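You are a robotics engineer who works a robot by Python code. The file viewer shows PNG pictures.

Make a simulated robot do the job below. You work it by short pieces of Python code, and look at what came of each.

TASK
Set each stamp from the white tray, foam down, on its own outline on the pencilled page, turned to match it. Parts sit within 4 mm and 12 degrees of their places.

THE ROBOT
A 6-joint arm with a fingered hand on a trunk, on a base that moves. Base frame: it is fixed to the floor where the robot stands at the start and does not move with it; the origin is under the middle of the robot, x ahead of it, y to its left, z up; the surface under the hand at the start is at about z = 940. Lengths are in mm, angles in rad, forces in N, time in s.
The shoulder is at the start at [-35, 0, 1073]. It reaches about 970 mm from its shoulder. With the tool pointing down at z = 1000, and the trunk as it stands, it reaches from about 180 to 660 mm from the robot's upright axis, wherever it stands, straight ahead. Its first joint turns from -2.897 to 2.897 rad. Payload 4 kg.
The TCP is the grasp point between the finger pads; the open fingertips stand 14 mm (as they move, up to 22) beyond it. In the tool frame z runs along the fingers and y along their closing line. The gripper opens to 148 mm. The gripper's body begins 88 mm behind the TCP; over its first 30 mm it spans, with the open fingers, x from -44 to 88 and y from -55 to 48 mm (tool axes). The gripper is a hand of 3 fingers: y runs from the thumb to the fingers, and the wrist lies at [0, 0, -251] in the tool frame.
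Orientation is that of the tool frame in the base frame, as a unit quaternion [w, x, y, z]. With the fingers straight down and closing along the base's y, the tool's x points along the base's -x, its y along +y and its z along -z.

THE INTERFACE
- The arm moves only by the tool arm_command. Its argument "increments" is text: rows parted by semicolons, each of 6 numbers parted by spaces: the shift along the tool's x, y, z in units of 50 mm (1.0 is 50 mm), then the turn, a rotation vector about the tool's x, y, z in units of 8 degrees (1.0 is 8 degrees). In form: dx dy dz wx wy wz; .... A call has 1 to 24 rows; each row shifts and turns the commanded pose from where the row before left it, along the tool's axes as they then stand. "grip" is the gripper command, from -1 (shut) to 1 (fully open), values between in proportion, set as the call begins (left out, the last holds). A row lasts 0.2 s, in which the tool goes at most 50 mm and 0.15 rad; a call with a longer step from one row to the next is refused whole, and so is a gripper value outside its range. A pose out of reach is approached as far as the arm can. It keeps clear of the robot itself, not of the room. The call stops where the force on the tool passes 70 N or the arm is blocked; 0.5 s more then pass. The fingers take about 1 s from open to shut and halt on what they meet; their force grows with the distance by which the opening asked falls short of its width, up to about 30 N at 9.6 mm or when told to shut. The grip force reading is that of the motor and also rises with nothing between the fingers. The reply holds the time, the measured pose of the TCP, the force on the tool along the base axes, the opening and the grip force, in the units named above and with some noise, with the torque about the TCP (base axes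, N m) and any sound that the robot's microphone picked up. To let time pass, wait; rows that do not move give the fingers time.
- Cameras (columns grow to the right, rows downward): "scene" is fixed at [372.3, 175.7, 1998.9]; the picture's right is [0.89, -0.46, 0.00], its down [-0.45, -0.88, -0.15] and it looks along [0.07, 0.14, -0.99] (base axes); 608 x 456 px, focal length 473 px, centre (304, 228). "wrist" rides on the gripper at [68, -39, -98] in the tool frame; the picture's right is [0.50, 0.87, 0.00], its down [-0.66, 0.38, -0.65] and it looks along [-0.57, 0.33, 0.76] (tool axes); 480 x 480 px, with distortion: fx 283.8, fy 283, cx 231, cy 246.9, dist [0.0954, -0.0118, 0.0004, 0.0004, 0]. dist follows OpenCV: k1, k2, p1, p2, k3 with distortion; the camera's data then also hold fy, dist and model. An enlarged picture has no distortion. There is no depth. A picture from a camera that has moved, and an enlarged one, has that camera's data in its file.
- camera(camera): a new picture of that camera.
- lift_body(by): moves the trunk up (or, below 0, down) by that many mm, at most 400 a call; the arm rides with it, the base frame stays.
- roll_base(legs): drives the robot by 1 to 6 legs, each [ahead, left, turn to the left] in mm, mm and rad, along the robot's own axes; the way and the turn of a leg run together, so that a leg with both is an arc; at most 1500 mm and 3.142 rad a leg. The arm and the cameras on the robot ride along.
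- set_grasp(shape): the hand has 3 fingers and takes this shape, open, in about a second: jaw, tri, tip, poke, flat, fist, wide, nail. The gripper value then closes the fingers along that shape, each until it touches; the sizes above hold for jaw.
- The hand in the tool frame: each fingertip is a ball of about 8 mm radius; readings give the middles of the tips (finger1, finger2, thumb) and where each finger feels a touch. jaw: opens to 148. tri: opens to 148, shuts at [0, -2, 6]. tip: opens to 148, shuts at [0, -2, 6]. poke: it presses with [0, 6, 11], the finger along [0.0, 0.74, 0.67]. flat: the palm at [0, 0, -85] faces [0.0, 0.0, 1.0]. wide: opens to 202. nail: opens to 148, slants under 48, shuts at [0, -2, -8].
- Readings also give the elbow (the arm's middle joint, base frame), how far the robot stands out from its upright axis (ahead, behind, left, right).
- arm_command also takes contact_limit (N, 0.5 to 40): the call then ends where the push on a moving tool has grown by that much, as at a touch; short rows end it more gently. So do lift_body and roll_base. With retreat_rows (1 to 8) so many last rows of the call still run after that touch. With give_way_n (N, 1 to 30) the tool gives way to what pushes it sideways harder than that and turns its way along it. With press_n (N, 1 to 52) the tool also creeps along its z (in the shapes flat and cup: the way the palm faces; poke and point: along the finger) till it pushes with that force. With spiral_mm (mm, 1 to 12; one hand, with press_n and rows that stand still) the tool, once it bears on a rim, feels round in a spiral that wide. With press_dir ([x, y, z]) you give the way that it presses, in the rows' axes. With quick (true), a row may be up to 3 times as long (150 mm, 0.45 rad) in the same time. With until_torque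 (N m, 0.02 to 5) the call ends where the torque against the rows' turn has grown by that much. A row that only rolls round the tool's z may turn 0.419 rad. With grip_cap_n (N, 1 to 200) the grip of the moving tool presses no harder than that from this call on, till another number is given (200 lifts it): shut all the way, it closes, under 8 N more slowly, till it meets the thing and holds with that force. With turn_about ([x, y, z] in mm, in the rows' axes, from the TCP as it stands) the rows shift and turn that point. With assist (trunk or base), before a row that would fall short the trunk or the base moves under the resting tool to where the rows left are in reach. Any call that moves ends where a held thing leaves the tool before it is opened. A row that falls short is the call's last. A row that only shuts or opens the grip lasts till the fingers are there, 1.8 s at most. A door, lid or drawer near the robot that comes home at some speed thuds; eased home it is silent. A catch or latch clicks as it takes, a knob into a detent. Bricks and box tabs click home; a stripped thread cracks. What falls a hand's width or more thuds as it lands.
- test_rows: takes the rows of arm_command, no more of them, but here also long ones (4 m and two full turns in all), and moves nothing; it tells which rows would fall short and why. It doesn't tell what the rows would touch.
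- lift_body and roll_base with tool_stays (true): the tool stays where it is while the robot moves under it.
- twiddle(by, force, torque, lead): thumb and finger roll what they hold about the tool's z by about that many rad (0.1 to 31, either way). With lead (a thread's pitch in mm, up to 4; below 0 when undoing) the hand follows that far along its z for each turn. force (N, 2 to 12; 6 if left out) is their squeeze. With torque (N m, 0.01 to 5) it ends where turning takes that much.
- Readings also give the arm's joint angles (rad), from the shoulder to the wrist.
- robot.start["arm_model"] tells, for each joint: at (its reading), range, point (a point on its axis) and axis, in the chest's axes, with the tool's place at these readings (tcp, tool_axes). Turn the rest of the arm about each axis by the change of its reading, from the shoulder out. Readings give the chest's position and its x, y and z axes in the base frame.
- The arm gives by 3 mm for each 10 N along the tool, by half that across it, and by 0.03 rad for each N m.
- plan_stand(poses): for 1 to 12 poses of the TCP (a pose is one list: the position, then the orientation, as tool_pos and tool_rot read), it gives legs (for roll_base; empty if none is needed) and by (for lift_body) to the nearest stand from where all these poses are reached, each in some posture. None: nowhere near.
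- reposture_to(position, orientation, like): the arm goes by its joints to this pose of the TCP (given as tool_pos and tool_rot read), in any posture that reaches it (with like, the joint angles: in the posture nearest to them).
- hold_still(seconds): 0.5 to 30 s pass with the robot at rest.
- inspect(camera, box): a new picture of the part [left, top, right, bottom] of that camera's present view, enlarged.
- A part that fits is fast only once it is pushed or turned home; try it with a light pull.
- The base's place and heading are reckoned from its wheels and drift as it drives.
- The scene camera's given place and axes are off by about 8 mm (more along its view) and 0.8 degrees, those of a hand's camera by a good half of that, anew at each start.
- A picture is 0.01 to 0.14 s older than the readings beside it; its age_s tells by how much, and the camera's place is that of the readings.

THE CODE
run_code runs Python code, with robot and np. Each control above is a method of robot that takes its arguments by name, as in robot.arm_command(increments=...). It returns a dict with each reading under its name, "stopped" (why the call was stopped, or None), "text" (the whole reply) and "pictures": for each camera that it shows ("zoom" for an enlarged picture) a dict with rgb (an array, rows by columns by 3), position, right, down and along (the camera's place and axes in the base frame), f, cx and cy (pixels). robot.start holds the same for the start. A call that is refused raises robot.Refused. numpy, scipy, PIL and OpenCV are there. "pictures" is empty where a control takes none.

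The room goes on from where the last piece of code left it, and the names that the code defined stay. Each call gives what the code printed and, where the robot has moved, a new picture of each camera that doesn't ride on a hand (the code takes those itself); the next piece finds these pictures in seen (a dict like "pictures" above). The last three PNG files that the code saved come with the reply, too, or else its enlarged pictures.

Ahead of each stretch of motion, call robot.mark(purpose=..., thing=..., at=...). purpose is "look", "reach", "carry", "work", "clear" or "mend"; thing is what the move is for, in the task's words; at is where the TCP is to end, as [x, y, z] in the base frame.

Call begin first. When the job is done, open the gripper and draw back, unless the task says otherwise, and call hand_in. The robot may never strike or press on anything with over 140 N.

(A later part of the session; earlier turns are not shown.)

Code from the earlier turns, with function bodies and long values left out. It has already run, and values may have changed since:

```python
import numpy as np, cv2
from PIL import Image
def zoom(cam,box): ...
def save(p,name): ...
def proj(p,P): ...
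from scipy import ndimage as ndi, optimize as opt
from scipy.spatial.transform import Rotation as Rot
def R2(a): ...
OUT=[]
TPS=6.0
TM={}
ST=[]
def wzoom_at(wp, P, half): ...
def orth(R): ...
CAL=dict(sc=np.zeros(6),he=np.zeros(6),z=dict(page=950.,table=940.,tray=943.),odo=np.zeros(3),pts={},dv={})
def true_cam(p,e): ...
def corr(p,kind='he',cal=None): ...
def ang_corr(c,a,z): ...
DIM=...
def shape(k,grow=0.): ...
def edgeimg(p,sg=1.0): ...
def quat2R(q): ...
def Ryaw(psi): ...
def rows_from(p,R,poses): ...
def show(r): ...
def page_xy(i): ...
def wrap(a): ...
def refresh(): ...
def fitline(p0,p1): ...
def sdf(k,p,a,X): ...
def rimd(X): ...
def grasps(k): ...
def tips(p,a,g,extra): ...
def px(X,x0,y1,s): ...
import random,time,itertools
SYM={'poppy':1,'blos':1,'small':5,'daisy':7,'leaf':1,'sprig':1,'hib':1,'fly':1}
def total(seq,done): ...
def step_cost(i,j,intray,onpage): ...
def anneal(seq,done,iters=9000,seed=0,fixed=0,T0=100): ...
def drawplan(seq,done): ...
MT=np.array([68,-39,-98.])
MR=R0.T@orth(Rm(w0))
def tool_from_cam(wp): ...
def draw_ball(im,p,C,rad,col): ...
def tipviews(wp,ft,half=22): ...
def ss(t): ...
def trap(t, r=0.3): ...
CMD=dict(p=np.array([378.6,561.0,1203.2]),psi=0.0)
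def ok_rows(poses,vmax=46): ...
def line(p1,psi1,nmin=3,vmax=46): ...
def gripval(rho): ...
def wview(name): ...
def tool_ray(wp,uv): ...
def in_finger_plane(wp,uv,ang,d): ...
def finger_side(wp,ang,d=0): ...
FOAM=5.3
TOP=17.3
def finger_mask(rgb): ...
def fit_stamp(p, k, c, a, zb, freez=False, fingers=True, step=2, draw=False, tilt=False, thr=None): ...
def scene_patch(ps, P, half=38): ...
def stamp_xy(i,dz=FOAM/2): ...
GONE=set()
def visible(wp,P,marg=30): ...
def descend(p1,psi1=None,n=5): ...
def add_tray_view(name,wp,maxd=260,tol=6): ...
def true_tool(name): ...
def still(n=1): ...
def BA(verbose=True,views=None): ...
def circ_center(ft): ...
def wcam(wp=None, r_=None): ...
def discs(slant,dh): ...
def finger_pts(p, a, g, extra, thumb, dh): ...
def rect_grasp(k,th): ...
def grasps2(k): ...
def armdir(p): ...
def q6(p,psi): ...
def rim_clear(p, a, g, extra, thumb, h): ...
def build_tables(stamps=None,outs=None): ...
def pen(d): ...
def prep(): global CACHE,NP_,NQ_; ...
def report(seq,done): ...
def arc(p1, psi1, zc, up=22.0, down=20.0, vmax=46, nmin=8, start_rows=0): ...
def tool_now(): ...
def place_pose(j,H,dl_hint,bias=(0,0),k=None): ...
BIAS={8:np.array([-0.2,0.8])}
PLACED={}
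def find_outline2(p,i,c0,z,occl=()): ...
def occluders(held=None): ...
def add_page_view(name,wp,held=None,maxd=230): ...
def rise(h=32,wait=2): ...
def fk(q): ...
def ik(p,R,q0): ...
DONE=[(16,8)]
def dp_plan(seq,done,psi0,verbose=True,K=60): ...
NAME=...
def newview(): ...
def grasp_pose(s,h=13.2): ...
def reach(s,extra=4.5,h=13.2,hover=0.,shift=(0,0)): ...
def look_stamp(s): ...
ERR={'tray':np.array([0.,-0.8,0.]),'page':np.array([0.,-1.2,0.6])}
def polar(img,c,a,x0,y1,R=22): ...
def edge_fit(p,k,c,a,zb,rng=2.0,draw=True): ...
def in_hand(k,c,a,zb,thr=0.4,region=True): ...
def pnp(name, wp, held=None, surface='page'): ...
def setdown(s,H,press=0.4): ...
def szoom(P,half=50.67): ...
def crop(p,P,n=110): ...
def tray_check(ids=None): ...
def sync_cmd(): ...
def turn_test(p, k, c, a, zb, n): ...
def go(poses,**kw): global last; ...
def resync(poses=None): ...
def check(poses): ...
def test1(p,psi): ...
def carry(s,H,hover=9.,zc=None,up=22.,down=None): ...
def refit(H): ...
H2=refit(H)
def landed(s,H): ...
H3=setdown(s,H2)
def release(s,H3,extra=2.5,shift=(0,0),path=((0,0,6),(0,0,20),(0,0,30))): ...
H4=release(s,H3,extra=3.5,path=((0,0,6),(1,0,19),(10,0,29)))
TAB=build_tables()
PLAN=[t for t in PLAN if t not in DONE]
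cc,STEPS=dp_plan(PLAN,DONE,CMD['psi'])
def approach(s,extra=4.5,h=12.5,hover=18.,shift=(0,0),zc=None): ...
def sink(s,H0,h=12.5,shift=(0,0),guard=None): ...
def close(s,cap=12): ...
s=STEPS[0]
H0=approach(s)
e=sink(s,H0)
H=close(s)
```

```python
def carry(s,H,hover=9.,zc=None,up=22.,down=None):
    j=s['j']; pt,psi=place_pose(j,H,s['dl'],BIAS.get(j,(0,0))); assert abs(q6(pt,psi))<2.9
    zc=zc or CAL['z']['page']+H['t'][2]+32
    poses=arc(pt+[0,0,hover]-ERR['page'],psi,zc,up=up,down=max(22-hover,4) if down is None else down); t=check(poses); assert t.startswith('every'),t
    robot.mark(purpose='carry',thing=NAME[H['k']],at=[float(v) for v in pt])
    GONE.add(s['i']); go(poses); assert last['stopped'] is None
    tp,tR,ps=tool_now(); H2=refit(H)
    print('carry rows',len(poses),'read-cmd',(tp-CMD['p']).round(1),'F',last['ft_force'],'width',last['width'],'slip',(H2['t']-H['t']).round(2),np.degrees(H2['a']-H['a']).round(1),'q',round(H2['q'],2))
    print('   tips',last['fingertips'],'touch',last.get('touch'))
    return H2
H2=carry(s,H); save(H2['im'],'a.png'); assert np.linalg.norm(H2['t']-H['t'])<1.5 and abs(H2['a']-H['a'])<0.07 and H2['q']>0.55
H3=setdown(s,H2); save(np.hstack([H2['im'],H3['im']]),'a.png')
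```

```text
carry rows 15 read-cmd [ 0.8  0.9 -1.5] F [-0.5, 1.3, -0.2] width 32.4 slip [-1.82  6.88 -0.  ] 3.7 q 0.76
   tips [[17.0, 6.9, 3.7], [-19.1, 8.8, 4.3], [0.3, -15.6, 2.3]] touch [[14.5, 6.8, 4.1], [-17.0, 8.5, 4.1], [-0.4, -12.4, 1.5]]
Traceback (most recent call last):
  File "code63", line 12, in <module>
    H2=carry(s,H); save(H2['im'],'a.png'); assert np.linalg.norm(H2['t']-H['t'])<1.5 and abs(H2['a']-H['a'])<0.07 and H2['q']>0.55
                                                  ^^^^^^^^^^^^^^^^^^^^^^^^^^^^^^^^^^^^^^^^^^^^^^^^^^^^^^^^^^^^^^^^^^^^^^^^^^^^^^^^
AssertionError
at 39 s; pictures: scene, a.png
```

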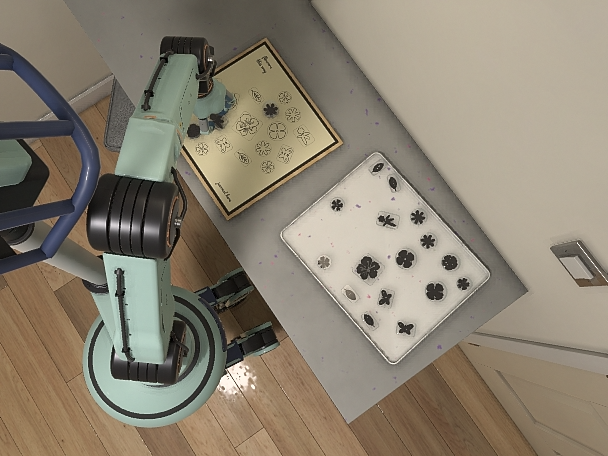

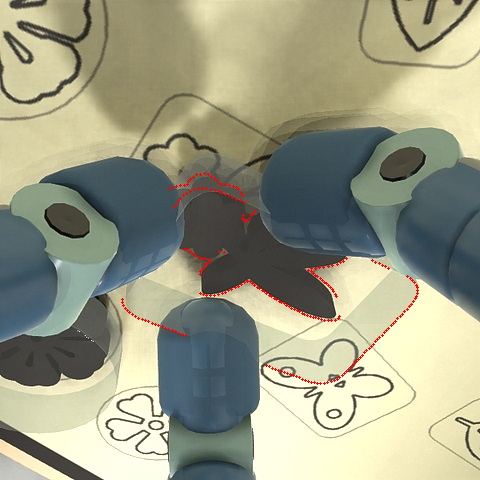

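```python
print(last['text'])
wp=robot.camera(camera='wrist')['pictures']['wrist']; tp,tR,ps=tool_now(); X=tp+tR@H2['t']
p=corr(wcam(wzoom_at(corr(wcam(wp)),X+[0,0,6],34))); ims=[]
cam=p['position']
for dz in (-4,-2,0,2,4,6):
    c=cam[:2]+(X[:2]-cam[:2])*(cam[2]-X[2]-8-dz)/(cam[2]-X[2]-8); x,sc_,im=edge_fit(p,'sprig',c,H2['ang'],X[2]+dz); print(dz,(tR.T@(np.r_[x[:2],X[2]+dz]-tp)).round(1),np.degrees(x[2]-ps).round(1),round(sc_,3)); ims.append(im)
save(np.clip(p['rgb']*1.4,0,255).astype(np.uint8),'a.png'); save(crop(szoom(X),X,130),'b.png')
Image.open('a.png').resize((960,960),Image.LANCZOS).save('a.png'); Image.open('b.png').resize((780,780),Image.LANCZOS).save('b.png')
```

```text
time_s: 39.0
tool_pos: [389.3, 643.9, 974.7]
tool_rot: [0.0, 0.974, 0.226, 0.001]
ft_force: [-0.5, 1.3, -0.2]
ft_torque: [-0.02, 0.01, -0.01]
width: 32.4
grasp_force: 12.0
shape: jaw
fingertips: [[17.0, 6.9, 3.7], [-19.1, 8.8, 4.3], [0.3, -15.6, 2.3]]
touch: [[14.5, 6.8, 4.1], [-17.0, 8.5, 4.1], [-0.4, -12.4, 1.5]]
joint angles: [-0.977, 0.38, 0.0, 1.686, -0.171, 0.984, 2.18]
elbow: [234.3, 376.8, 1386.2]
joints allow a turn about the tool's z of: [0.698, -5.061]
trunk travel left (down, up): [-225.0, 92.0]
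robot x, y, heading: [114.0, 232.1, 0.003]
stands out: [341.0, 302.0, 504.0, 260.0]
chest position: [48.6, 232.4, 1077.3]
chest axes: [[0.9857, -0.002, -0.1686], [0.002, 1.0, 0.0], [0.1686, -0.0003, 0.9857]]
-4 [-4.4 13.8 20.4] 179.2 0.691
-2 [-2.9 12.6 18.4] 180.9 0.746
0 [-1.6 11.2 16.4] 181.2 0.729
2 [-0.4  9.5 14.4] 181.3 0.677
4 [ 1.6  8.  12.5] 179.4 0.637
6 [ 2.7  6.4 10.5] 181.2 0.59
at 39 s; pictures: a.png, b.png
```

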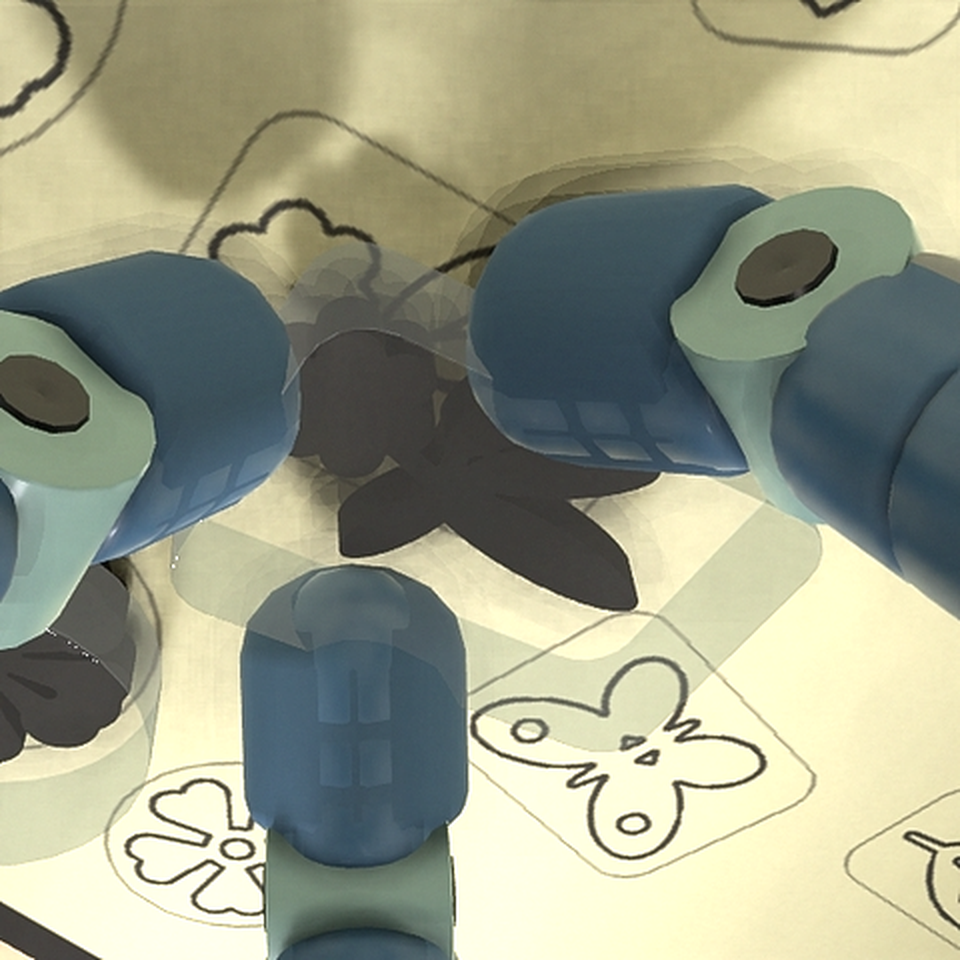

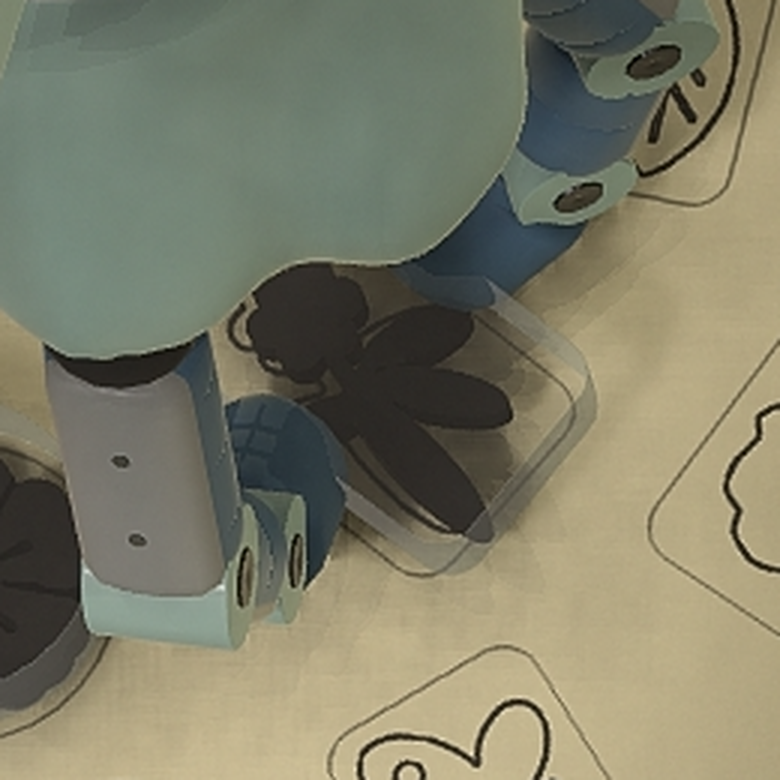

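```python
H2['t']=np.array([-1.6,12.2,16.7]); H2['a']=np.radians(181.1)+np.round((H['a']-np.radians(181.1))/(2*np.pi))*2*np.pi
n,wp=newview(); tt,ps=pnp(n,wp,H2); pt,psi=place_pose(6,H2,0); tgt=CMD['p']+(pt-tt)-[0,0,0.2]; a1=CMD['psi']+psi-ps; print(tgt-CMD['p'],np.degrees(psi-ps))
p0=CMD['p'].copy(); a0=CMD['psi']
poses=[(np.r_[p0[:2]+(tgt-p0)[:2]*u,p0[2]+(tgt-p0)[2]*v],a0+(a1-a0)*u) for u,v in zip((.4,.85,1,1,1),(.05,.25,.6,1,1))]
go(poses,contact_limit=9); show(last); print(last.get('touch'))
H2['t'][1]=11.4; H3=landed(s,H2); save(H3['im'],'a.png')
```

```text
[(0, [0.11, 1.1], 0.87, 0.75), (1, [0.15, 1.19], 0.97, 1.0), (3, [0.19, 1.3], 0.97, 1.0), (11, [0.3, 1.29], 0.98, 0.54), (14, [0.32, 1.23], 0.87, 0.85), (15, [2.83, 1.95], 0.17, 0.46)]
[-1.73889438  7.16866069 -6.87075349] -3.517401906186885
{'stopped': None, 'time_s': 40.5, 'tool_pos': [384.9, 650.2, 969.5], 'tool_rot': [-0.001, 0.981, 0.196, 0.002], 'ft_force': [-0.6, 0.2, -0.4], 'width': 32.0, 'grasp_force': 11.8, 'fingertips': [[17.0, 6.9, 3.7], [-18.2, 8.8, 3.6], [0.3, -15.6, 2.3]]}
[[15.1, 7.7, 4.6], [-16.7, 8.9, 4.3], [0.6, -11.4, 1.8]]
[(0, [-1.1, 0.06], 0.7, 0.51), (1, [-0.9, -0.02], 0.98, 1.0), (2, [-0.64, 0.02], 0.98, 0.54), (3, [-0.63, -0.28], 0.97, 1.0), (11, [-0.99, -0.28], 0.98, 0.85), (14, [-0.94, 0.88], 0.54, 0.46), (15, [-0.87, -0.63], 0.66, 0.69)]
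landed F [-0.6, 0.2, -0.4] foam height 1.0 offset [-2.21 -0.12] by hand [-1.98  1.07] angle 0.4 q 0.74
at 41 s; pictures: scene, a.png
```

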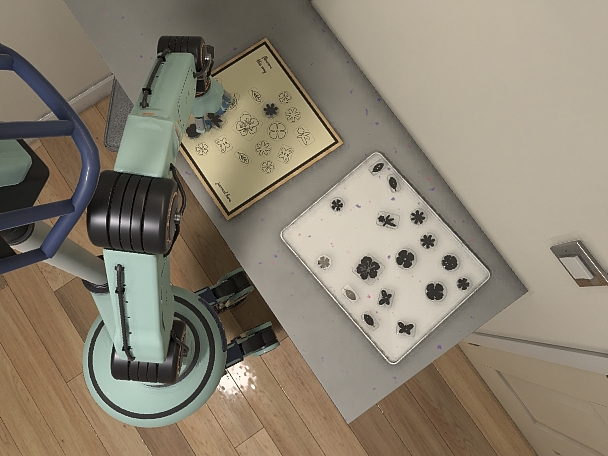

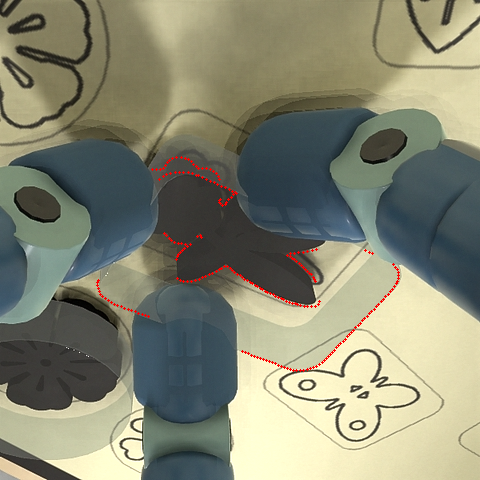

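```python
tgt=CMD['p']+[1.5,0.1,-1.8]; p0=CMD['p'].copy()
go([(p0+(tgt-p0)*[.9,.9,.4],CMD['psi']),(tgt,CMD['psi'])],contact_limit=9); show(last)
H3=landed(s,H2); save(H3['im'],'a.png')
```

```text
{'stopped': None, 'time_s': 41.1, 'tool_pos': [386.4, 649.9, 967.5], 'tool_rot': [-0.001, 0.981, 0.196, 0.001], 'ft_force': [0.0, 1.0, -0.6], 'width': 32.2, 'grasp_force': 12.3, 'fingertips': [[16.9, 8.0, 3.8], [-18.2, 8.8, 3.6], [0.3, -15.6, 2.3]]}
[(0, [-1.27, -0.23], 0.68, 0.49), (1, [-1.31, -0.25], 0.95, 1.0), (2, [-1.41, -0.28], 0.97, 0.56), (3, [-1.59, -0.18], 0.97, 1.0), (11, [-1.41, 0.43], 0.96, 0.88), (14, [-1.54, 0.64], 0.82, 0.49), (15, [-1.96, 0.7], 0.62, 0.67)]
landed F [0.0, 1.0, -0.6] foam height -0.2 offset [0.48 0.54] by hand [0.32 1.08] angle -0.1 q 0.77
at 41 s; pictures: scene, a.png
```

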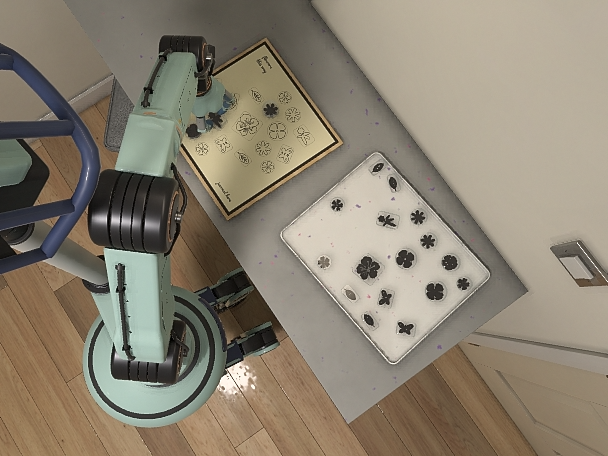

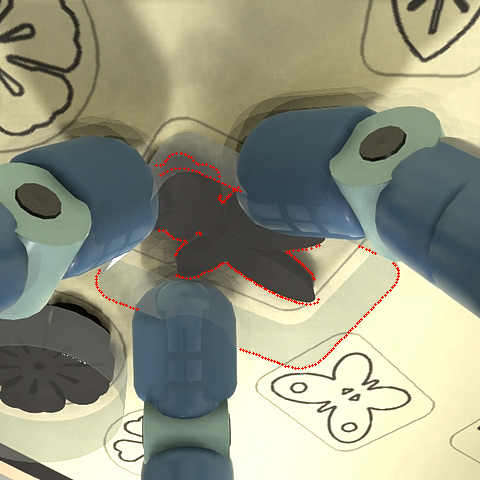

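```python
H4=release(s,H3,extra=3.0); save(H4['im'],'a.png')
```

```text
[(0, [-1.78, -0.29], 0.93, 0.57), (1, [-1.77, -0.32], 0.97, 1.0), (2, [-1.67, -0.29], 0.97, 0.54), (3, [-1.74, -0.42], 0.97, 1.0), (4, [-1.7, -0.52], 0.98, 0.46), (9, [-1.92, -0.55], 0.88, 0.46), (11, [-1.91, -0.35], 0.98, 0.94)]
released: offset [ 1.27 -0.35] angle -1.3 q 0.83 tips [31.3 29.8 31.6]
at 43 s; pictures: scene, a.png
```

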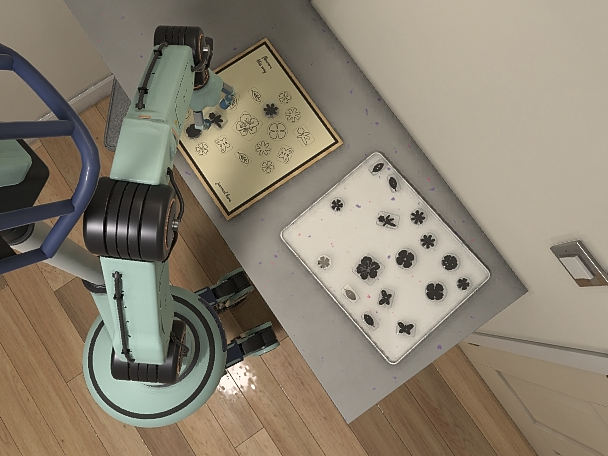

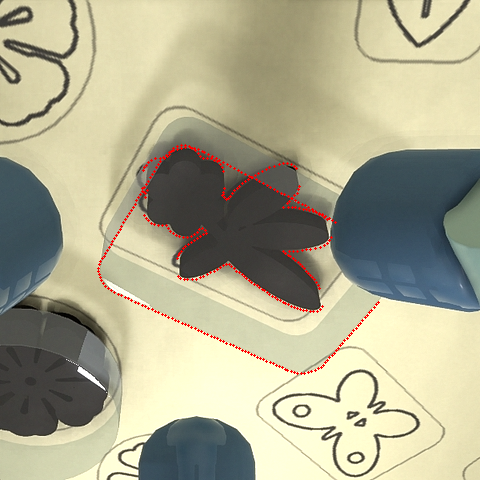

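```python
RC=6.2
def rect_grasp(k,th):
    t=th+np.arange(3)*2*np.pi/3; U=np.c_[np.cos(t),np.sin(t)]
    r=opt.least_squares(lambda x:sdf(k,np.zeros(2),0,x[:2]+x[2]*U)-RC,[0,0,min(DIM[k][:2])+10]); x=r.x; X=x[:2]+x[2]*U
    N=np.array([(sdf(k,np.zeros(2),0,X+e)-sdf(k,np.zeros(2),0,X-e))/0.02 for e in (np.array([.01,0]),np.array([0,.01]))]).T
    return (th,x[:2],x[2]),np.degrees(np.arccos(np.clip((N*U).sum(1),-1,1))),X
def grasps2(k):
    d=DIM[k]
    if len(d)==1: return [((np.radians(t),np.zeros(2),d[0]+RC),0.) for t in range(0,120,3)]
    out=[]
    for t in np.arange(0,120,5):
        per=30 if k=='hib' else 60
        base=t+(90 if k in('leaf','sprig') else 0); dl=abs((t+per/2)%per-per/2)
        if dl>10 and not(k=='fly' and dl==30): continue
        out.append((rect_grasp(k,np.radians(base))[0],{0:0,5:3.0,10:12,30:15}[int(dl)]))
    return out
GR={k:grasps2(k) for k in DIM}
EX_PICK,EX_PLACE,DH=5.0,3.2,4.0
import inspect as _ins
def build_tables():
    TAB={}
    for i,s_ in enumerate(ST):
        if i in GONE: continue
        k=s_['kind']; G=[(g,pn,th) for g,pn in GR[k] for th in range(3)]; ex=EX_PICK if k!='leaf' else 3.8
        def clr(objs,me,p,a,extra):
            F=[finger_pts(p,a,g,extra,th,DH) for g,pn,th in G]; X=np.array([f[0] for f in F]); Rr=np.array([f[1] for f in F])
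            return np.array([(sdf(t['kind'],t.get('real',t['p']),t['ang'],X)-Rr).min(1) if j!=me and np.linalg.norm(t['p']-p)<110 else np.full(len(G),99.) for j,t in enumerate(objs)]).T
        Dp=clr(ST,i,s_['p'],s_['ang'],ex)
        Rp=np.array([rim_clear(s_['p'],s_['ang'],g,ex,th,13.8) for g,pn,th in G])
        psi=np.array([s_['ang']+g[0]+th*2*np.pi/3-1.5*np.pi for g,pn,th in G])
        for j,o in enumerate(OUT):
            if o['kind']!=k or j in PLACED: continue
            opts=[];DP=[];DQ=[];RP=[];BS=[]
            for m in range(SYM[k]):
                dl=wrap(o['ang']+m*2*np.pi/SYM[k]-s_['ang'])
                if SYM[k]>1 and not(-np.radians(55)<dl<np.radians(100)): continue
                for dl_ in ([dl] if abs(dl)<2.6 else [dl,dl-np.sign(dl)*2*np.pi]):
                    qa=wrap(q6(s_['p'],psi)); qb=qa-dl_+armdir(o['p'])-armdir(s_['p']); qm=np.maximum(abs(qa),abs(qb))
                    opts+=[(g,dl_,th,-(a_-armdir(s_['p'])+1.569)) for (g,pn,th),a_ in zip(G,qa)]
                    DP.append(Dp);DQ.append(clr(OUT,j,o['p']+BIAS.get(j,0),s_['ang']+dl_,EX_PLACE));RP.append(Rp)
                    BS.append(np.array([pn for g,pn,th in G])+pen(Rp)*0.7+(dl_-0.3)**2*(1.5 if abs(dl_)<2.7 else 4)+np.where(qm>2.7,1e4,0)+0.25*(qa**2+qb**2))
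            TAB[i,j]=dict(opts=opts,DP=np.vstack(DP),DQ=np.vstack(DQ),RP=np.concatenate(RP),base=np.concatenate(BS))
    return TAB
def replan(nseed=6,polish=1500,first=None):
    global TAB,PLAN,STEPS
    TAB=build_tables(); prep(); rest=[t for t in PLAN if t[0] not in GONE]; res=[]
    for sd in range(nseed):
        b=anneal(rest,DONE,40000,sd); res.append((dp_plan(b[1],DONE,CMD['psi'],False)[0],b[0],b[1]))
    res.sort(key=lambda t:t[0]); rnd=random.Random(1); cur=res[0][2]; cc=res[0][0]; base=total(cur,DONE)
    for it in range(polish):
        s=list(cur); s.insert(rnd.randrange(len(s)),s.pop(rnd.randrange(len(s))))
        if total(s,DONE)>base+2: continue
        c2=dp_plan(s,DONE,CMD['psi'],False,K=25)[0]
        if c2<=cc: cur,cc=s,c2
    PLAN=cur; cc,STEPS=dp_plan(PLAN,DONE,CMD['psi']); print(cc)
replan()
```

```text
1 3 leaf th 145 thumb 1 reachturn -39 psi -196 turn 152 tray 0.8 rim 1.1 page 2.7 cost 43.1
2 4 leaf th 90 thumb 1 reachturn 0 psi -44 turn -8 tray 6.9 rim 2.6 page 17.2 cost 2.6
0 14 leaf th 205 thumb 2 reachturn -35 psi -87 turn -84 tray 99.0 rim 1.6 page 40.6 cost 14.5
18 15 daisy th 24 thumb 0 reachturn 20 psi -151 turn 31 tray 9.3 rim 18.6 page 5.8 cost 0.7
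3 2 leaf th 200 thumb 1 reachturn -3 psi -123 turn 142 tray 3.7 rim -2.3 page 2.8 cost 100.7
12 1 blos th 90 thumb 1 reachturn -49 psi -29 turn -31 tray 5.8 rim 12.9 page 7.2 cost 1.5
13 18 small th 105 thumb 1 reachturn -60 psi -120 turn 0 tray 99.0 rim 7.1 page 3.9 cost 1.8
10 13 poppy th 63 thumb 2 reachturn -66 psi -186 turn 184 tray 6.7 rim 21.6 page 13.0 cost 34.6
14 7 small th 3 thumb 1 reachturn -36 psi -38 turn 35 tray 31.6 rim 4.7 page 6.2 cost 0.8
15 10 small th 39 thumb 1 reachturn -42 psi -45 turn 47 tray 99.0 rim 6.4 page 9.1 cost 0.8
8 9 hib th 30 thumb 2 reachturn 23 psi 24 turn 4 tray 6.0 rim 47.0 page 4.2 cost 2.4
9 0 poppy th 84 thumb 1 reachturn -65 psi -37 turn -29 tray 31.4 rim 80.1 page 5.8 cost 1.4
17 12 daisy th 30 thumb 2 reachturn -12 psi -78 turn -26 tray 11.9 rim 11.4 page -0.3 cost 42.1
5 16 sprig th 150 thumb 0 reachturn 32 psi -72 turn -41 tray 99.0 rim 64.5 page 3.5 cost 3.4
7 17 fly th 5 thumb 2 reachturn 50 psi -62 turn -101 tray 12.4 rim 11.1 page 2.0 cost 15.8
6 11 fly th 5 thumb 0 reachturn -54 psi -218 turn 48 tray 99.0 rim 48.0 page 2.0 cost 10.7
283.21685738456125
at 43 s; pictures: none, as the robot has not moved
```

```python
PLAN.remove((2,4)); PLAN.insert(0,(2,4)); cc,STEPS=dp_plan(PLAN,DONE,CMD['psi'],False); s=STEPS[0]; print({k:v for k,v in s.items()})
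def close(s,cap=8,sq=2.0):
    go(still(1),grip=gripval(s['g'][2]-sq),grip_cap_n=cap)
    print('closed: asked w',round(2*(s['g'][2]-sq-8),1),'width',last['width'],'force',last['grasp_force'],'F',last['ft_force'],'tips',last['fingertips'],'touch',last.get('touch'))
    return look_stamp(s)
H0=approach(s,extra=4.0,h=13.0); save(H0['im'],'a.png')
e=sink(s,H0,h=13.3,guard=5); assert last['stopped'] is None and np.linalg.norm(e[:2])<2.5 and -2.5<e[2]<1.7
H=close(s); save(np.hstack([H0['im'],H['im']]),'a.png')
```

```text
{'i': 2, 'j': 4, 'g': (np.float64(1.5707963267948966), array([0.        , 6.83915074]), np.float64(19.86084925834468)), 'dl': np.float64(-0.1419401338413966), 'th': 0, 'psi': np.float64(-2.865825002569137), 'dp': np.float64(6.920609833708868), 'dq': np.float64(17.713051020166105), 'rim': np.float64(1.654302553693439), 'c': np.float64(7.157867604642327), 'turn': np.float64(-0.11842759561462923)}
reach rows 17 read-cmd [-3.7  0.6  1.2] yaw 0.2 tips [24.4 23.6 23.7]
stamp minus map [-1.57 -0.05] 0.6 in tool [ 1.59  8.78 38.26] q 0.9
at grasp: err [ 4.  -0.7 -0.9] h 12.4 F [0.4, -0.5, -0.5] None
Traceback (most recent call last):
  File "code69", line 8, in <module>
    e=sink(s,H0,h=13.3,guard=5); assert last['stopped'] is None and np.linalg.norm(e[:2])<2.5 and -2.5<e[2]<1.7
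                                        ^^^^^^^^^^^^^^^^^^^^^^^^^^^^^^^^^^^^^^^^^^^^^^^^^^^^^^^^^^^^^^^^^^^^^^^
AssertionError
at 48 s; pictures: scene, a.png
```

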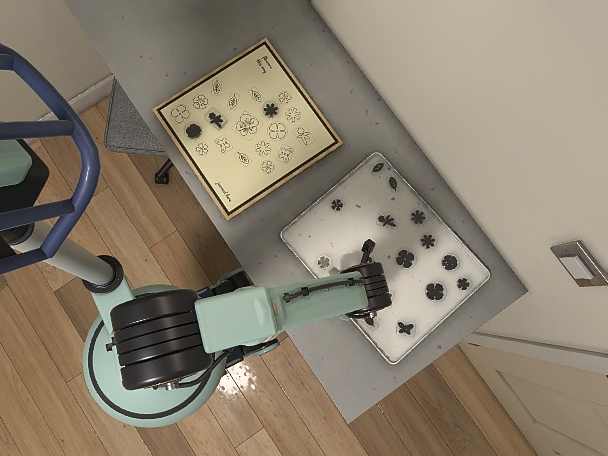

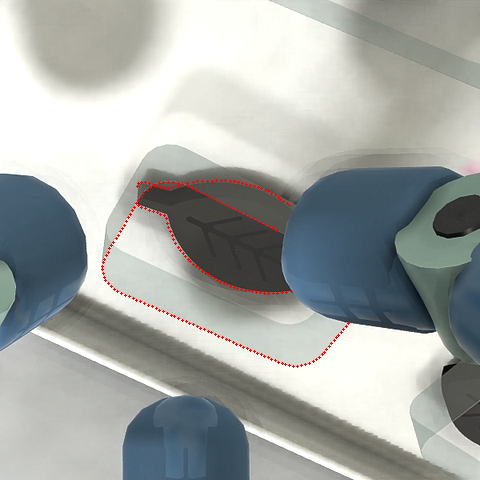

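```python
print(last['text']); print(np.array(last['tool_pos'])-CMD['p'])
H1=look_stamp(s); save(H1['im'],'a.png')
```

```text
time_s: 48.1
tool_pos: [478.5, 150.0, 962.8]
tool_rot: [0.0, 0.991, 0.134, -0.001]
ft_force: [0.4, -0.5, -0.5]
ft_torque: [0.02, -0.01, 0.02]
width: 32.6
grasp_force: 0.0
shape: jaw
fingertips: [[21.3, 12.0, 6.0], [-20.3, 12.1, 6.3], [0.0, -23.7, 5.9]]
joint angles: [0.216, 0.087, 0.0, 2.084, 0.049, 0.805, 1.051]
elbow: [206.5, 216.4, 1424.0]
joints allow a turn about the tool's z of: [1.92, -4.014]
trunk travel left (down, up): [-225.0, 92.0]
robot x, y, heading: [114.0, 232.1, 0.003]
stands out: [444.0, 302.0, 353.0, 260.0]
chest position: [48.7, 232.4, 1077.3]
chest axes: [[0.9857, -0.002, -0.1687], [0.002, 1.0, 0.0], [0.1687, -0.0004, 0.9857]]
[ 0.30689353 -0.10656031  0.3767735 ]
stamp minus map [0.58 1.15] 1.0 in tool [-1.99  4.29 18.44] q 0.77
at 48 s; pictures: a.png
```

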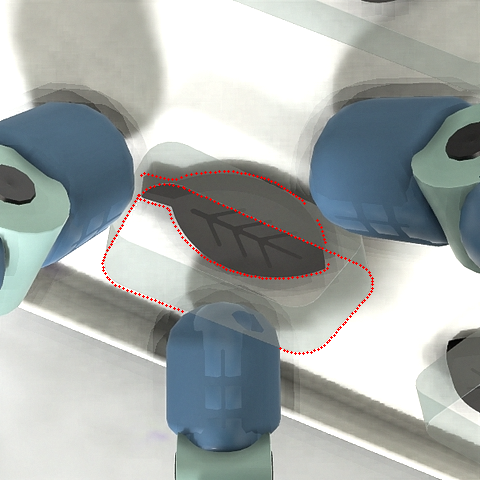

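```python
H=close(s); save(H['im'],'a.png')
```

```text
closed: asked w 19.7 width 25.1 force 8.4 F [-0.9, -0.5, 0.8] tips [[15.0, 8.7, 4.0], [-15.0, 7.2, 4.1], [-0.4, -15.2, 2.7]] touch [[10.6, 8.1, 3.9], [-10.7, 7.4, 3.5], [0.9, -8.6, 4.0]]
stamp minus map [ 3.43 -6.4 ] 4.7 in tool [-1.32 12.31 18.74] q 0.82
at 49 s; pictures: scene, a.png
```

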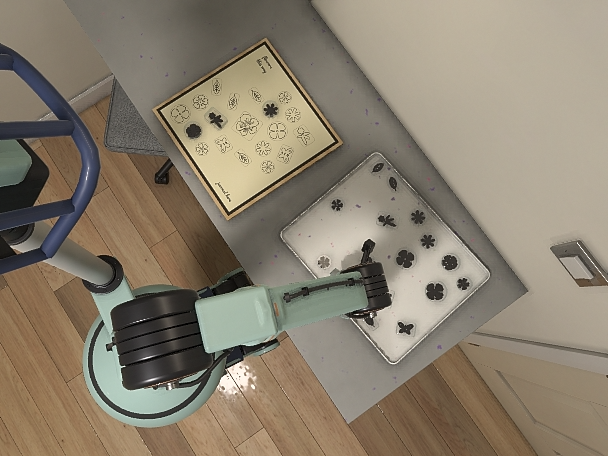

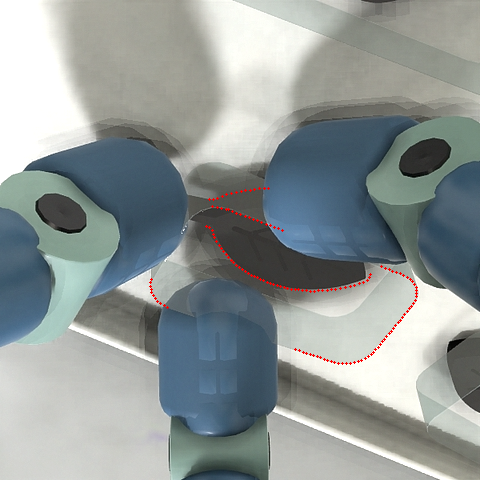

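```python
def fuse(H,lift_prior=None,sig=1.2):
    # slide the vision estimate along the viewing ray so that it agrees with the fingers' touch points
    T=np.array(last['touch'])[:,:2]; tp,tR,ps=tool_now(); cam=MT+MR@CAL['he'][:3]; mid=H['t']-[0,0,8]; v=(mid-cam)/(mid-cam)[2]
    def f(x):
        t=H['t']+v*x[0]+[x[1],x[2],0]; W=(tR@np.c_[T,np.zeros(len(T))].T).T[:,:2]; c=(tR@np.r_[t[:2],0])[:2]
        return np.r_[(sdf(H['k'],c,ps+H['a'],W)+0.3)/0.55,(x[0]+(lift_prior or 0))/sig,x[1:]/0.35]
    x=opt.least_squares(f,np.zeros(3)).x; G=dict(H); G['t']=H['t']+v*x[0]+[x[1],x[2],0]; print('   fused',G['t'].round(2),'dz',x[0].round(2),'res',f(x)[:len(T)].round(1)); return G
def lift_of(): return 0.8*(6-np.mean(last['fingertips'],axis=0)[2])
H=fuse(H,lift_of())
def carry(s,H,hover=7.,zc=None,up=22.,down=None,cap=None):
    j=s['j']; pt,psi=place_pose(j,H,s['dl'],BIAS.get(j,(0,0))); assert abs(q6(pt,psi))<2.9
    zc=zc or CAL['z']['page']+H['t'][2]+32
    poses=arc(pt+[0,0,hover]-ERR['page'],psi,zc,up=up,down=max(22-hover,4) if down is None else down); t=check(poses); assert t.startswith('every'),t
    robot.mark(purpose='carry',thing=NAME[H['k']],at=[float(v) for v in pt])
    GONE.add(s['i']); go(poses,**({'grip_cap_n':cap} if cap else {})); assert last['stopped'] is None
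    tp,tR,ps=tool_now(); H2=refit(H)
    print('carry rows',len(poses),'read-cmd',(tp-CMD['p']).round(1),'F',last['ft_force'],'width',last['width'],last['grasp_force'],'slip',(H2['t']-H['t']).round(2),np.degrees(H2['a']-H['a']).round(1),'q',round(H2['q'],2))
    print('   tips',last['fingertips'],'touch',last.get('touch'))
    return fuse(H2,0,1.0)
ERR={'tray':np.array([-0.3,-0.5,0.]),'page':np.array([-0.3,-0.6,0.])}
H2=carry(s,H,cap=5); save(H2['im'],'a.png')
```

```text
fused [ 0.15 11.43 16.66] dz -2.08 res [-0.  -0.4 -0.6]
STOPPED stopped in row 8: the held thing left the tool; the commanded pose is now the measured one
resync [483. 263. 999.] -167.3
Traceback (most recent call last):
  File "code72", line 22, in <module>
    H2=carry(s,H,cap=5); save(H2['im'],'a.png')
  File "code72", line 16, in carry
    GONE.add(s['i']); go(poses,**({'grip_cap_n':cap} if cap else {})); assert last['stopped'] is None
                                                                              ^^^^^^^^^^^^^^^^^^^^^^^
AssertionError
at 51 s; pictures: scene
```

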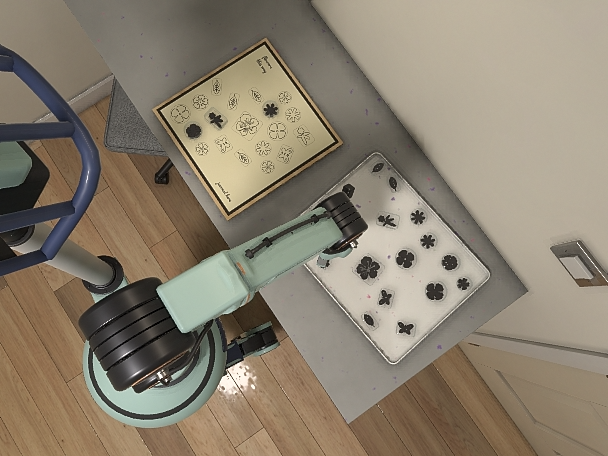

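```python
print(last['text'])
n,wp=newview(); save(wp,'w.png'); z=zoom('scene',[290,160,440,310]); save(z,'a.png'); save(zoom('scene',[300,165,401,241]),'b.png')
```

```text
time_s: 51.2
tool_pos: [483.6, 262.9, 998.2]
tool_rot: [0.004, 0.994, 0.11, -0.001]
ft_force: [-0.4, -0.5, -0.2]
ft_torque: [-0.01, 0.02, 0.02]
width: 24.0
grasp_force: 5.2
shape: jaw
fingertips: [[16.8, 6.6, 3.9], [-14.4, 5.7, 4.7], [0.3, -14.9, 4.3]]
touch: [[11.0, 6.6, 4.0], [-10.7, 6.5, 4.4], -]
joint angles: [-0.094, 0.026, 0.0, 2.04, -0.031, 0.906, 1.461]
elbow: [188.9, 235.3, 1432.1]
joints allow a turn about the tool's z of: [1.571, -4.363]
trunk travel left (down, up): [-225.0, 92.0]
robot x, y, heading: [114.0, 231.9, 0.003]
stands out: [453.0, 302.0, 353.0, 260.0]
chest position: [48.5, 232.1, 1077.3]
chest axes: [[0.9857, -0.0019, -0.1686], [0.0019, 1.0, 0.0002], [0.1686, -0.0005, 0.9857]]
stopped in row 8: the held thing left the tool; the commanded pose is now the measured one
at 51 s; pictures: w.png, a.png, b.png
```

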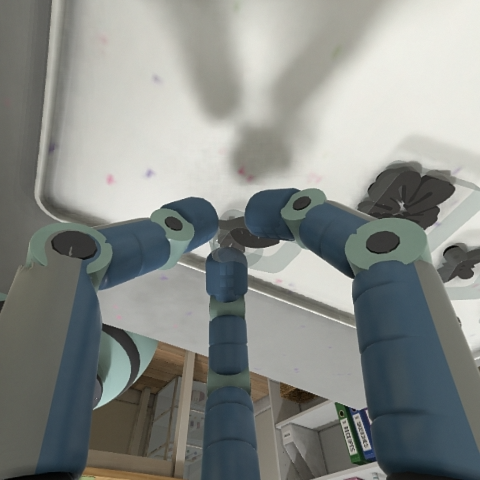

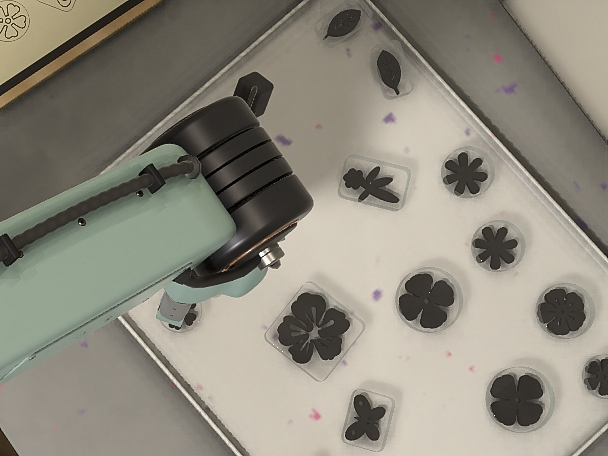

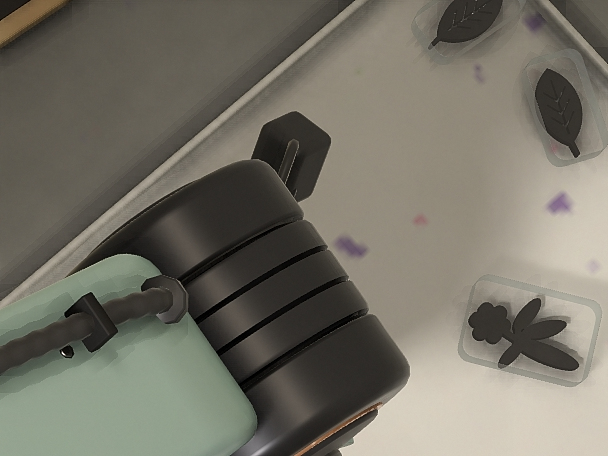

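```python
GONE.discard(2)
A=refit(H); print(A['t'],np.degrees(A['a']-H['a']),A['q'])
tp,tR,ps=tool_now(); X=tp+tR@H['t']; p=wzoom_at(corr(wcam(wp)),X+[0,0,6],26)
save(np.hstack([A['im'],np.clip(p['rgb']*1.4,0,255).astype(np.uint8)]),'a.png'); Image.open('a.png').resize((1600,800),Image.LANCZOS).save('a.png')
```

```text
[ 1.20568361  9.56872882 16.64261893] 3.487950140014427 0.5226126837472385
at 51 s; pictures: a.png
```

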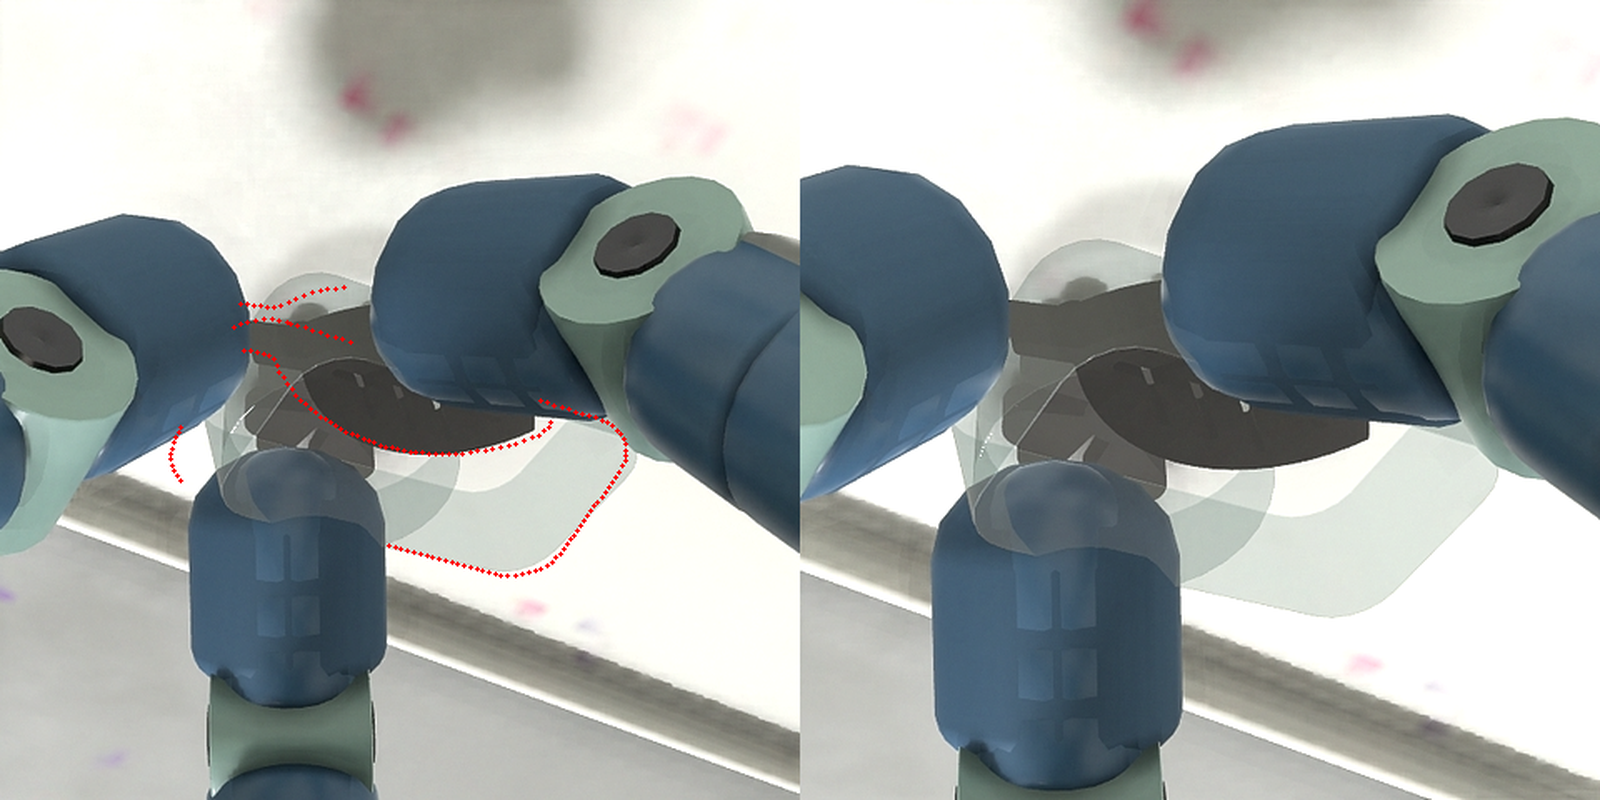

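```python
def fit6(k,H,starts,half=30):
    tp,tR,ps=tool_now(); wp=robot.camera(camera='wrist')['pictures']['wrist']; X=tp+tR@H['t']
    p=corr(wcam(wzoom_at(corr(wcam(wp)),X+[0,0,8],half)))
    g=cv2.GaussianBlur(np.log(p['rgb'].astype(np.float32).mean(2)+15),(0,0),1.5); gx=cv2.Sobel(g,cv2.CV_32F,1,0)/8; gy=cv2.Sobel(g,cv2.CV_32F,0,1)/8; ok=(~finger_mask(p['rgb'])).astype(np.float32)
    B=shape(k); Bc=np.vstack([B,B[:1]]); L=np.r_[0,np.cumsum(np.linalg.norm(np.diff(Bc,axis=0),axis=1))]; u=np.arange(0,L[-1],0.7); B=np.c_[np.interp(u,L,Bc[:,0]),np.interp(u,L,Bc[:,1])]; TB=np.roll(B,-1,0)-np.roll(B,1,0)
    t=TM[k]; cn=max(cv2.findContours((t['sd']>0).astype(np.uint8),cv2.RETR_EXTERNAL,cv2.CHAIN_APPROX_NONE)[0],key=len)[:,0].astype(float)
    cn=ndi.gaussian_filter1d(cn,2,axis=0,mode='wrap')[::4]; F=np.c_[cn[:,0]-t['n'],t['n']-cn[:,1]]/TPS; TF=np.roll(F,-1,0)-np.roll(F,1,0)
    pts=np.vstack([np.c_[B,np.full(len(B),TOP)],np.c_[B,np.full(len(B),FOAM)],np.c_[F,np.full(len(F),FOAM)]])-[0,0,11.3]; tan=np.vstack([TB,TB,TF]); tan=np.c_[tan,np.zeros(len(tan))]*.1
    def W(x,q): return (q@Rot.from_euler('xyz',[x[3],x[4],0]).as_matrix().T)@Rot.from_rotvec([0,0,ps+x[5]]).as_matrix().T+tp+tR@x[:3]
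    def score(x):
        uv=proj(p,W(x,pts)); tv=proj(p,W(x,pts+tan))-uv; nv=np.c_[tv[:,1],-tv[:,0]]; nv/=np.linalg.norm(nv,axis=1)[:,None]; cc=[uv[:,1]-.5,uv[:,0]-.5]
        e=np.abs(ndi.map_coordinates(gx,cc,order=1)*nv[:,0]+ndi.map_coordinates(gy,cc,order=1)*nv[:,1]); return (np.tanh(e/0.012)*ndi.map_coordinates(ok,cc,order=0)).mean()
    out=[]
    for x in starts:
        r=opt.minimize(lambda x:-score(x),x,method='Nelder-Mead',options=dict(initial_simplex=np.vstack([x,x+np.diag([1,1,1,.06,.04,.04])]),xatol=5e-3,fatol=1e-4,maxiter=1200)); out.append((-r.fun,r.x))
    out.sort(key=lambda t:-t[0]); x=out[0][1]; im=np.clip(p['rgb']*1.3,0,255).astype(np.uint8)
    for q_ in proj(p,W(x,pts)): cv2.circle(im,(int(q_[0]),int(q_[1])),1,(255,0,0),-1)
    return out,im
out,im=fit6('leaf',H,[np.array([0,y,z,np.radians(px_),0,H['a']]) for px_ in (0,10,20,30,40) for y in (9,11,13) for z in (4,6,8)])
for q_,x in out[:4]: print(round(q_,3),x[:3].round(1),np.degrees(x[3:]).round(1))
print(np.degrees(H['a'])); save(cv2.resize(im,None,fx=2,fy=2),'a.png')
```

```text
0.532 [-2.7 15.5 10.2] [ 12.1   0.1 179.4]
0.529 [-0.6 14.1  7.2] [ 13.7  -0.3 179.2]
0.513 [-0.6 13.8  7. ] [ 13.4  -1.2 178.6]
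0.465 [-0.5 13.1  6.9] [ 10.8  -1.2 181.1]
185.00501054942427
at 51 s; pictures: a.png
```

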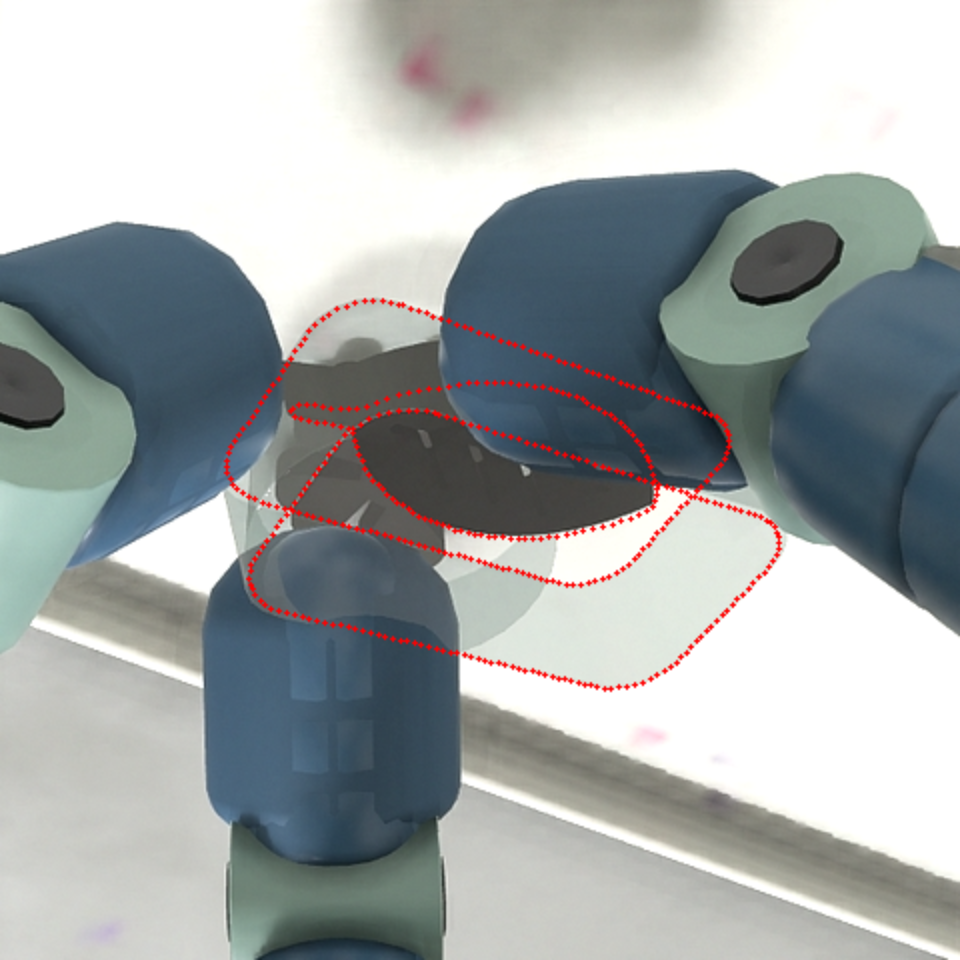

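```python
robot.mark(purpose='mend',thing='leaf stamp tipped in the fingers',at=[492.,312.,996.])
go(line([492,312,996],CMD['psi'],nmin=3)); show(last); print(last.get('touch'))
out,im=fit6('leaf',H,[np.array([0,y,z,np.radians(px_),0,np.radians(180)]) for px_ in (10,15,22,30,40) for y in (12,14) for z in (6,8)])
for q_,x in out[:4]: print(round(q_,3),x[:3].round(1),np.degrees(x[3:]).round(1))
save(cv2.resize(im,None,fx=2,fy=2),'a.png')
```

```text
STOPPED stopped in row 3: the held thing left the tool; the commanded pose is now the measured one
resync [491.6 304.  996.3] -167.4
{'stopped': 'stopped in row 3: the held thing left the tool; the commanded pose is now the measured one', 'time_s': 52.3, 'tool_pos': [491.7, 305.0, 996.4], 'tool_rot': [0.0, 0.994, 0.109, 0.003], 'ft_force': [0.2, 0.3, 0.0], 'width': 24.0, 'grasp_force': 4.9, 'fingertips': [[16.8, 6.6, 3.9], [-14.4, 5.7, 4.7], [0.3, -14.9, 4.3]]}
[[11.4, 6.1, 3.5], [-10.1, 7.2, 5.2], None]
0.556 [-1.2 14.6  8.3] [ 13.4   0.2 178.8]
0.548 [-0.7 14.3  7.6] [ 13.6  -0.3 179. ]
0.543 [-1.9 15.2  9.4] [ 12.7  -0.2 180.2]
0.539 [-1.3 14.6  8.5] [ 12.6  -0.1 179.6]
at 52 s; pictures: scene, a.png
```

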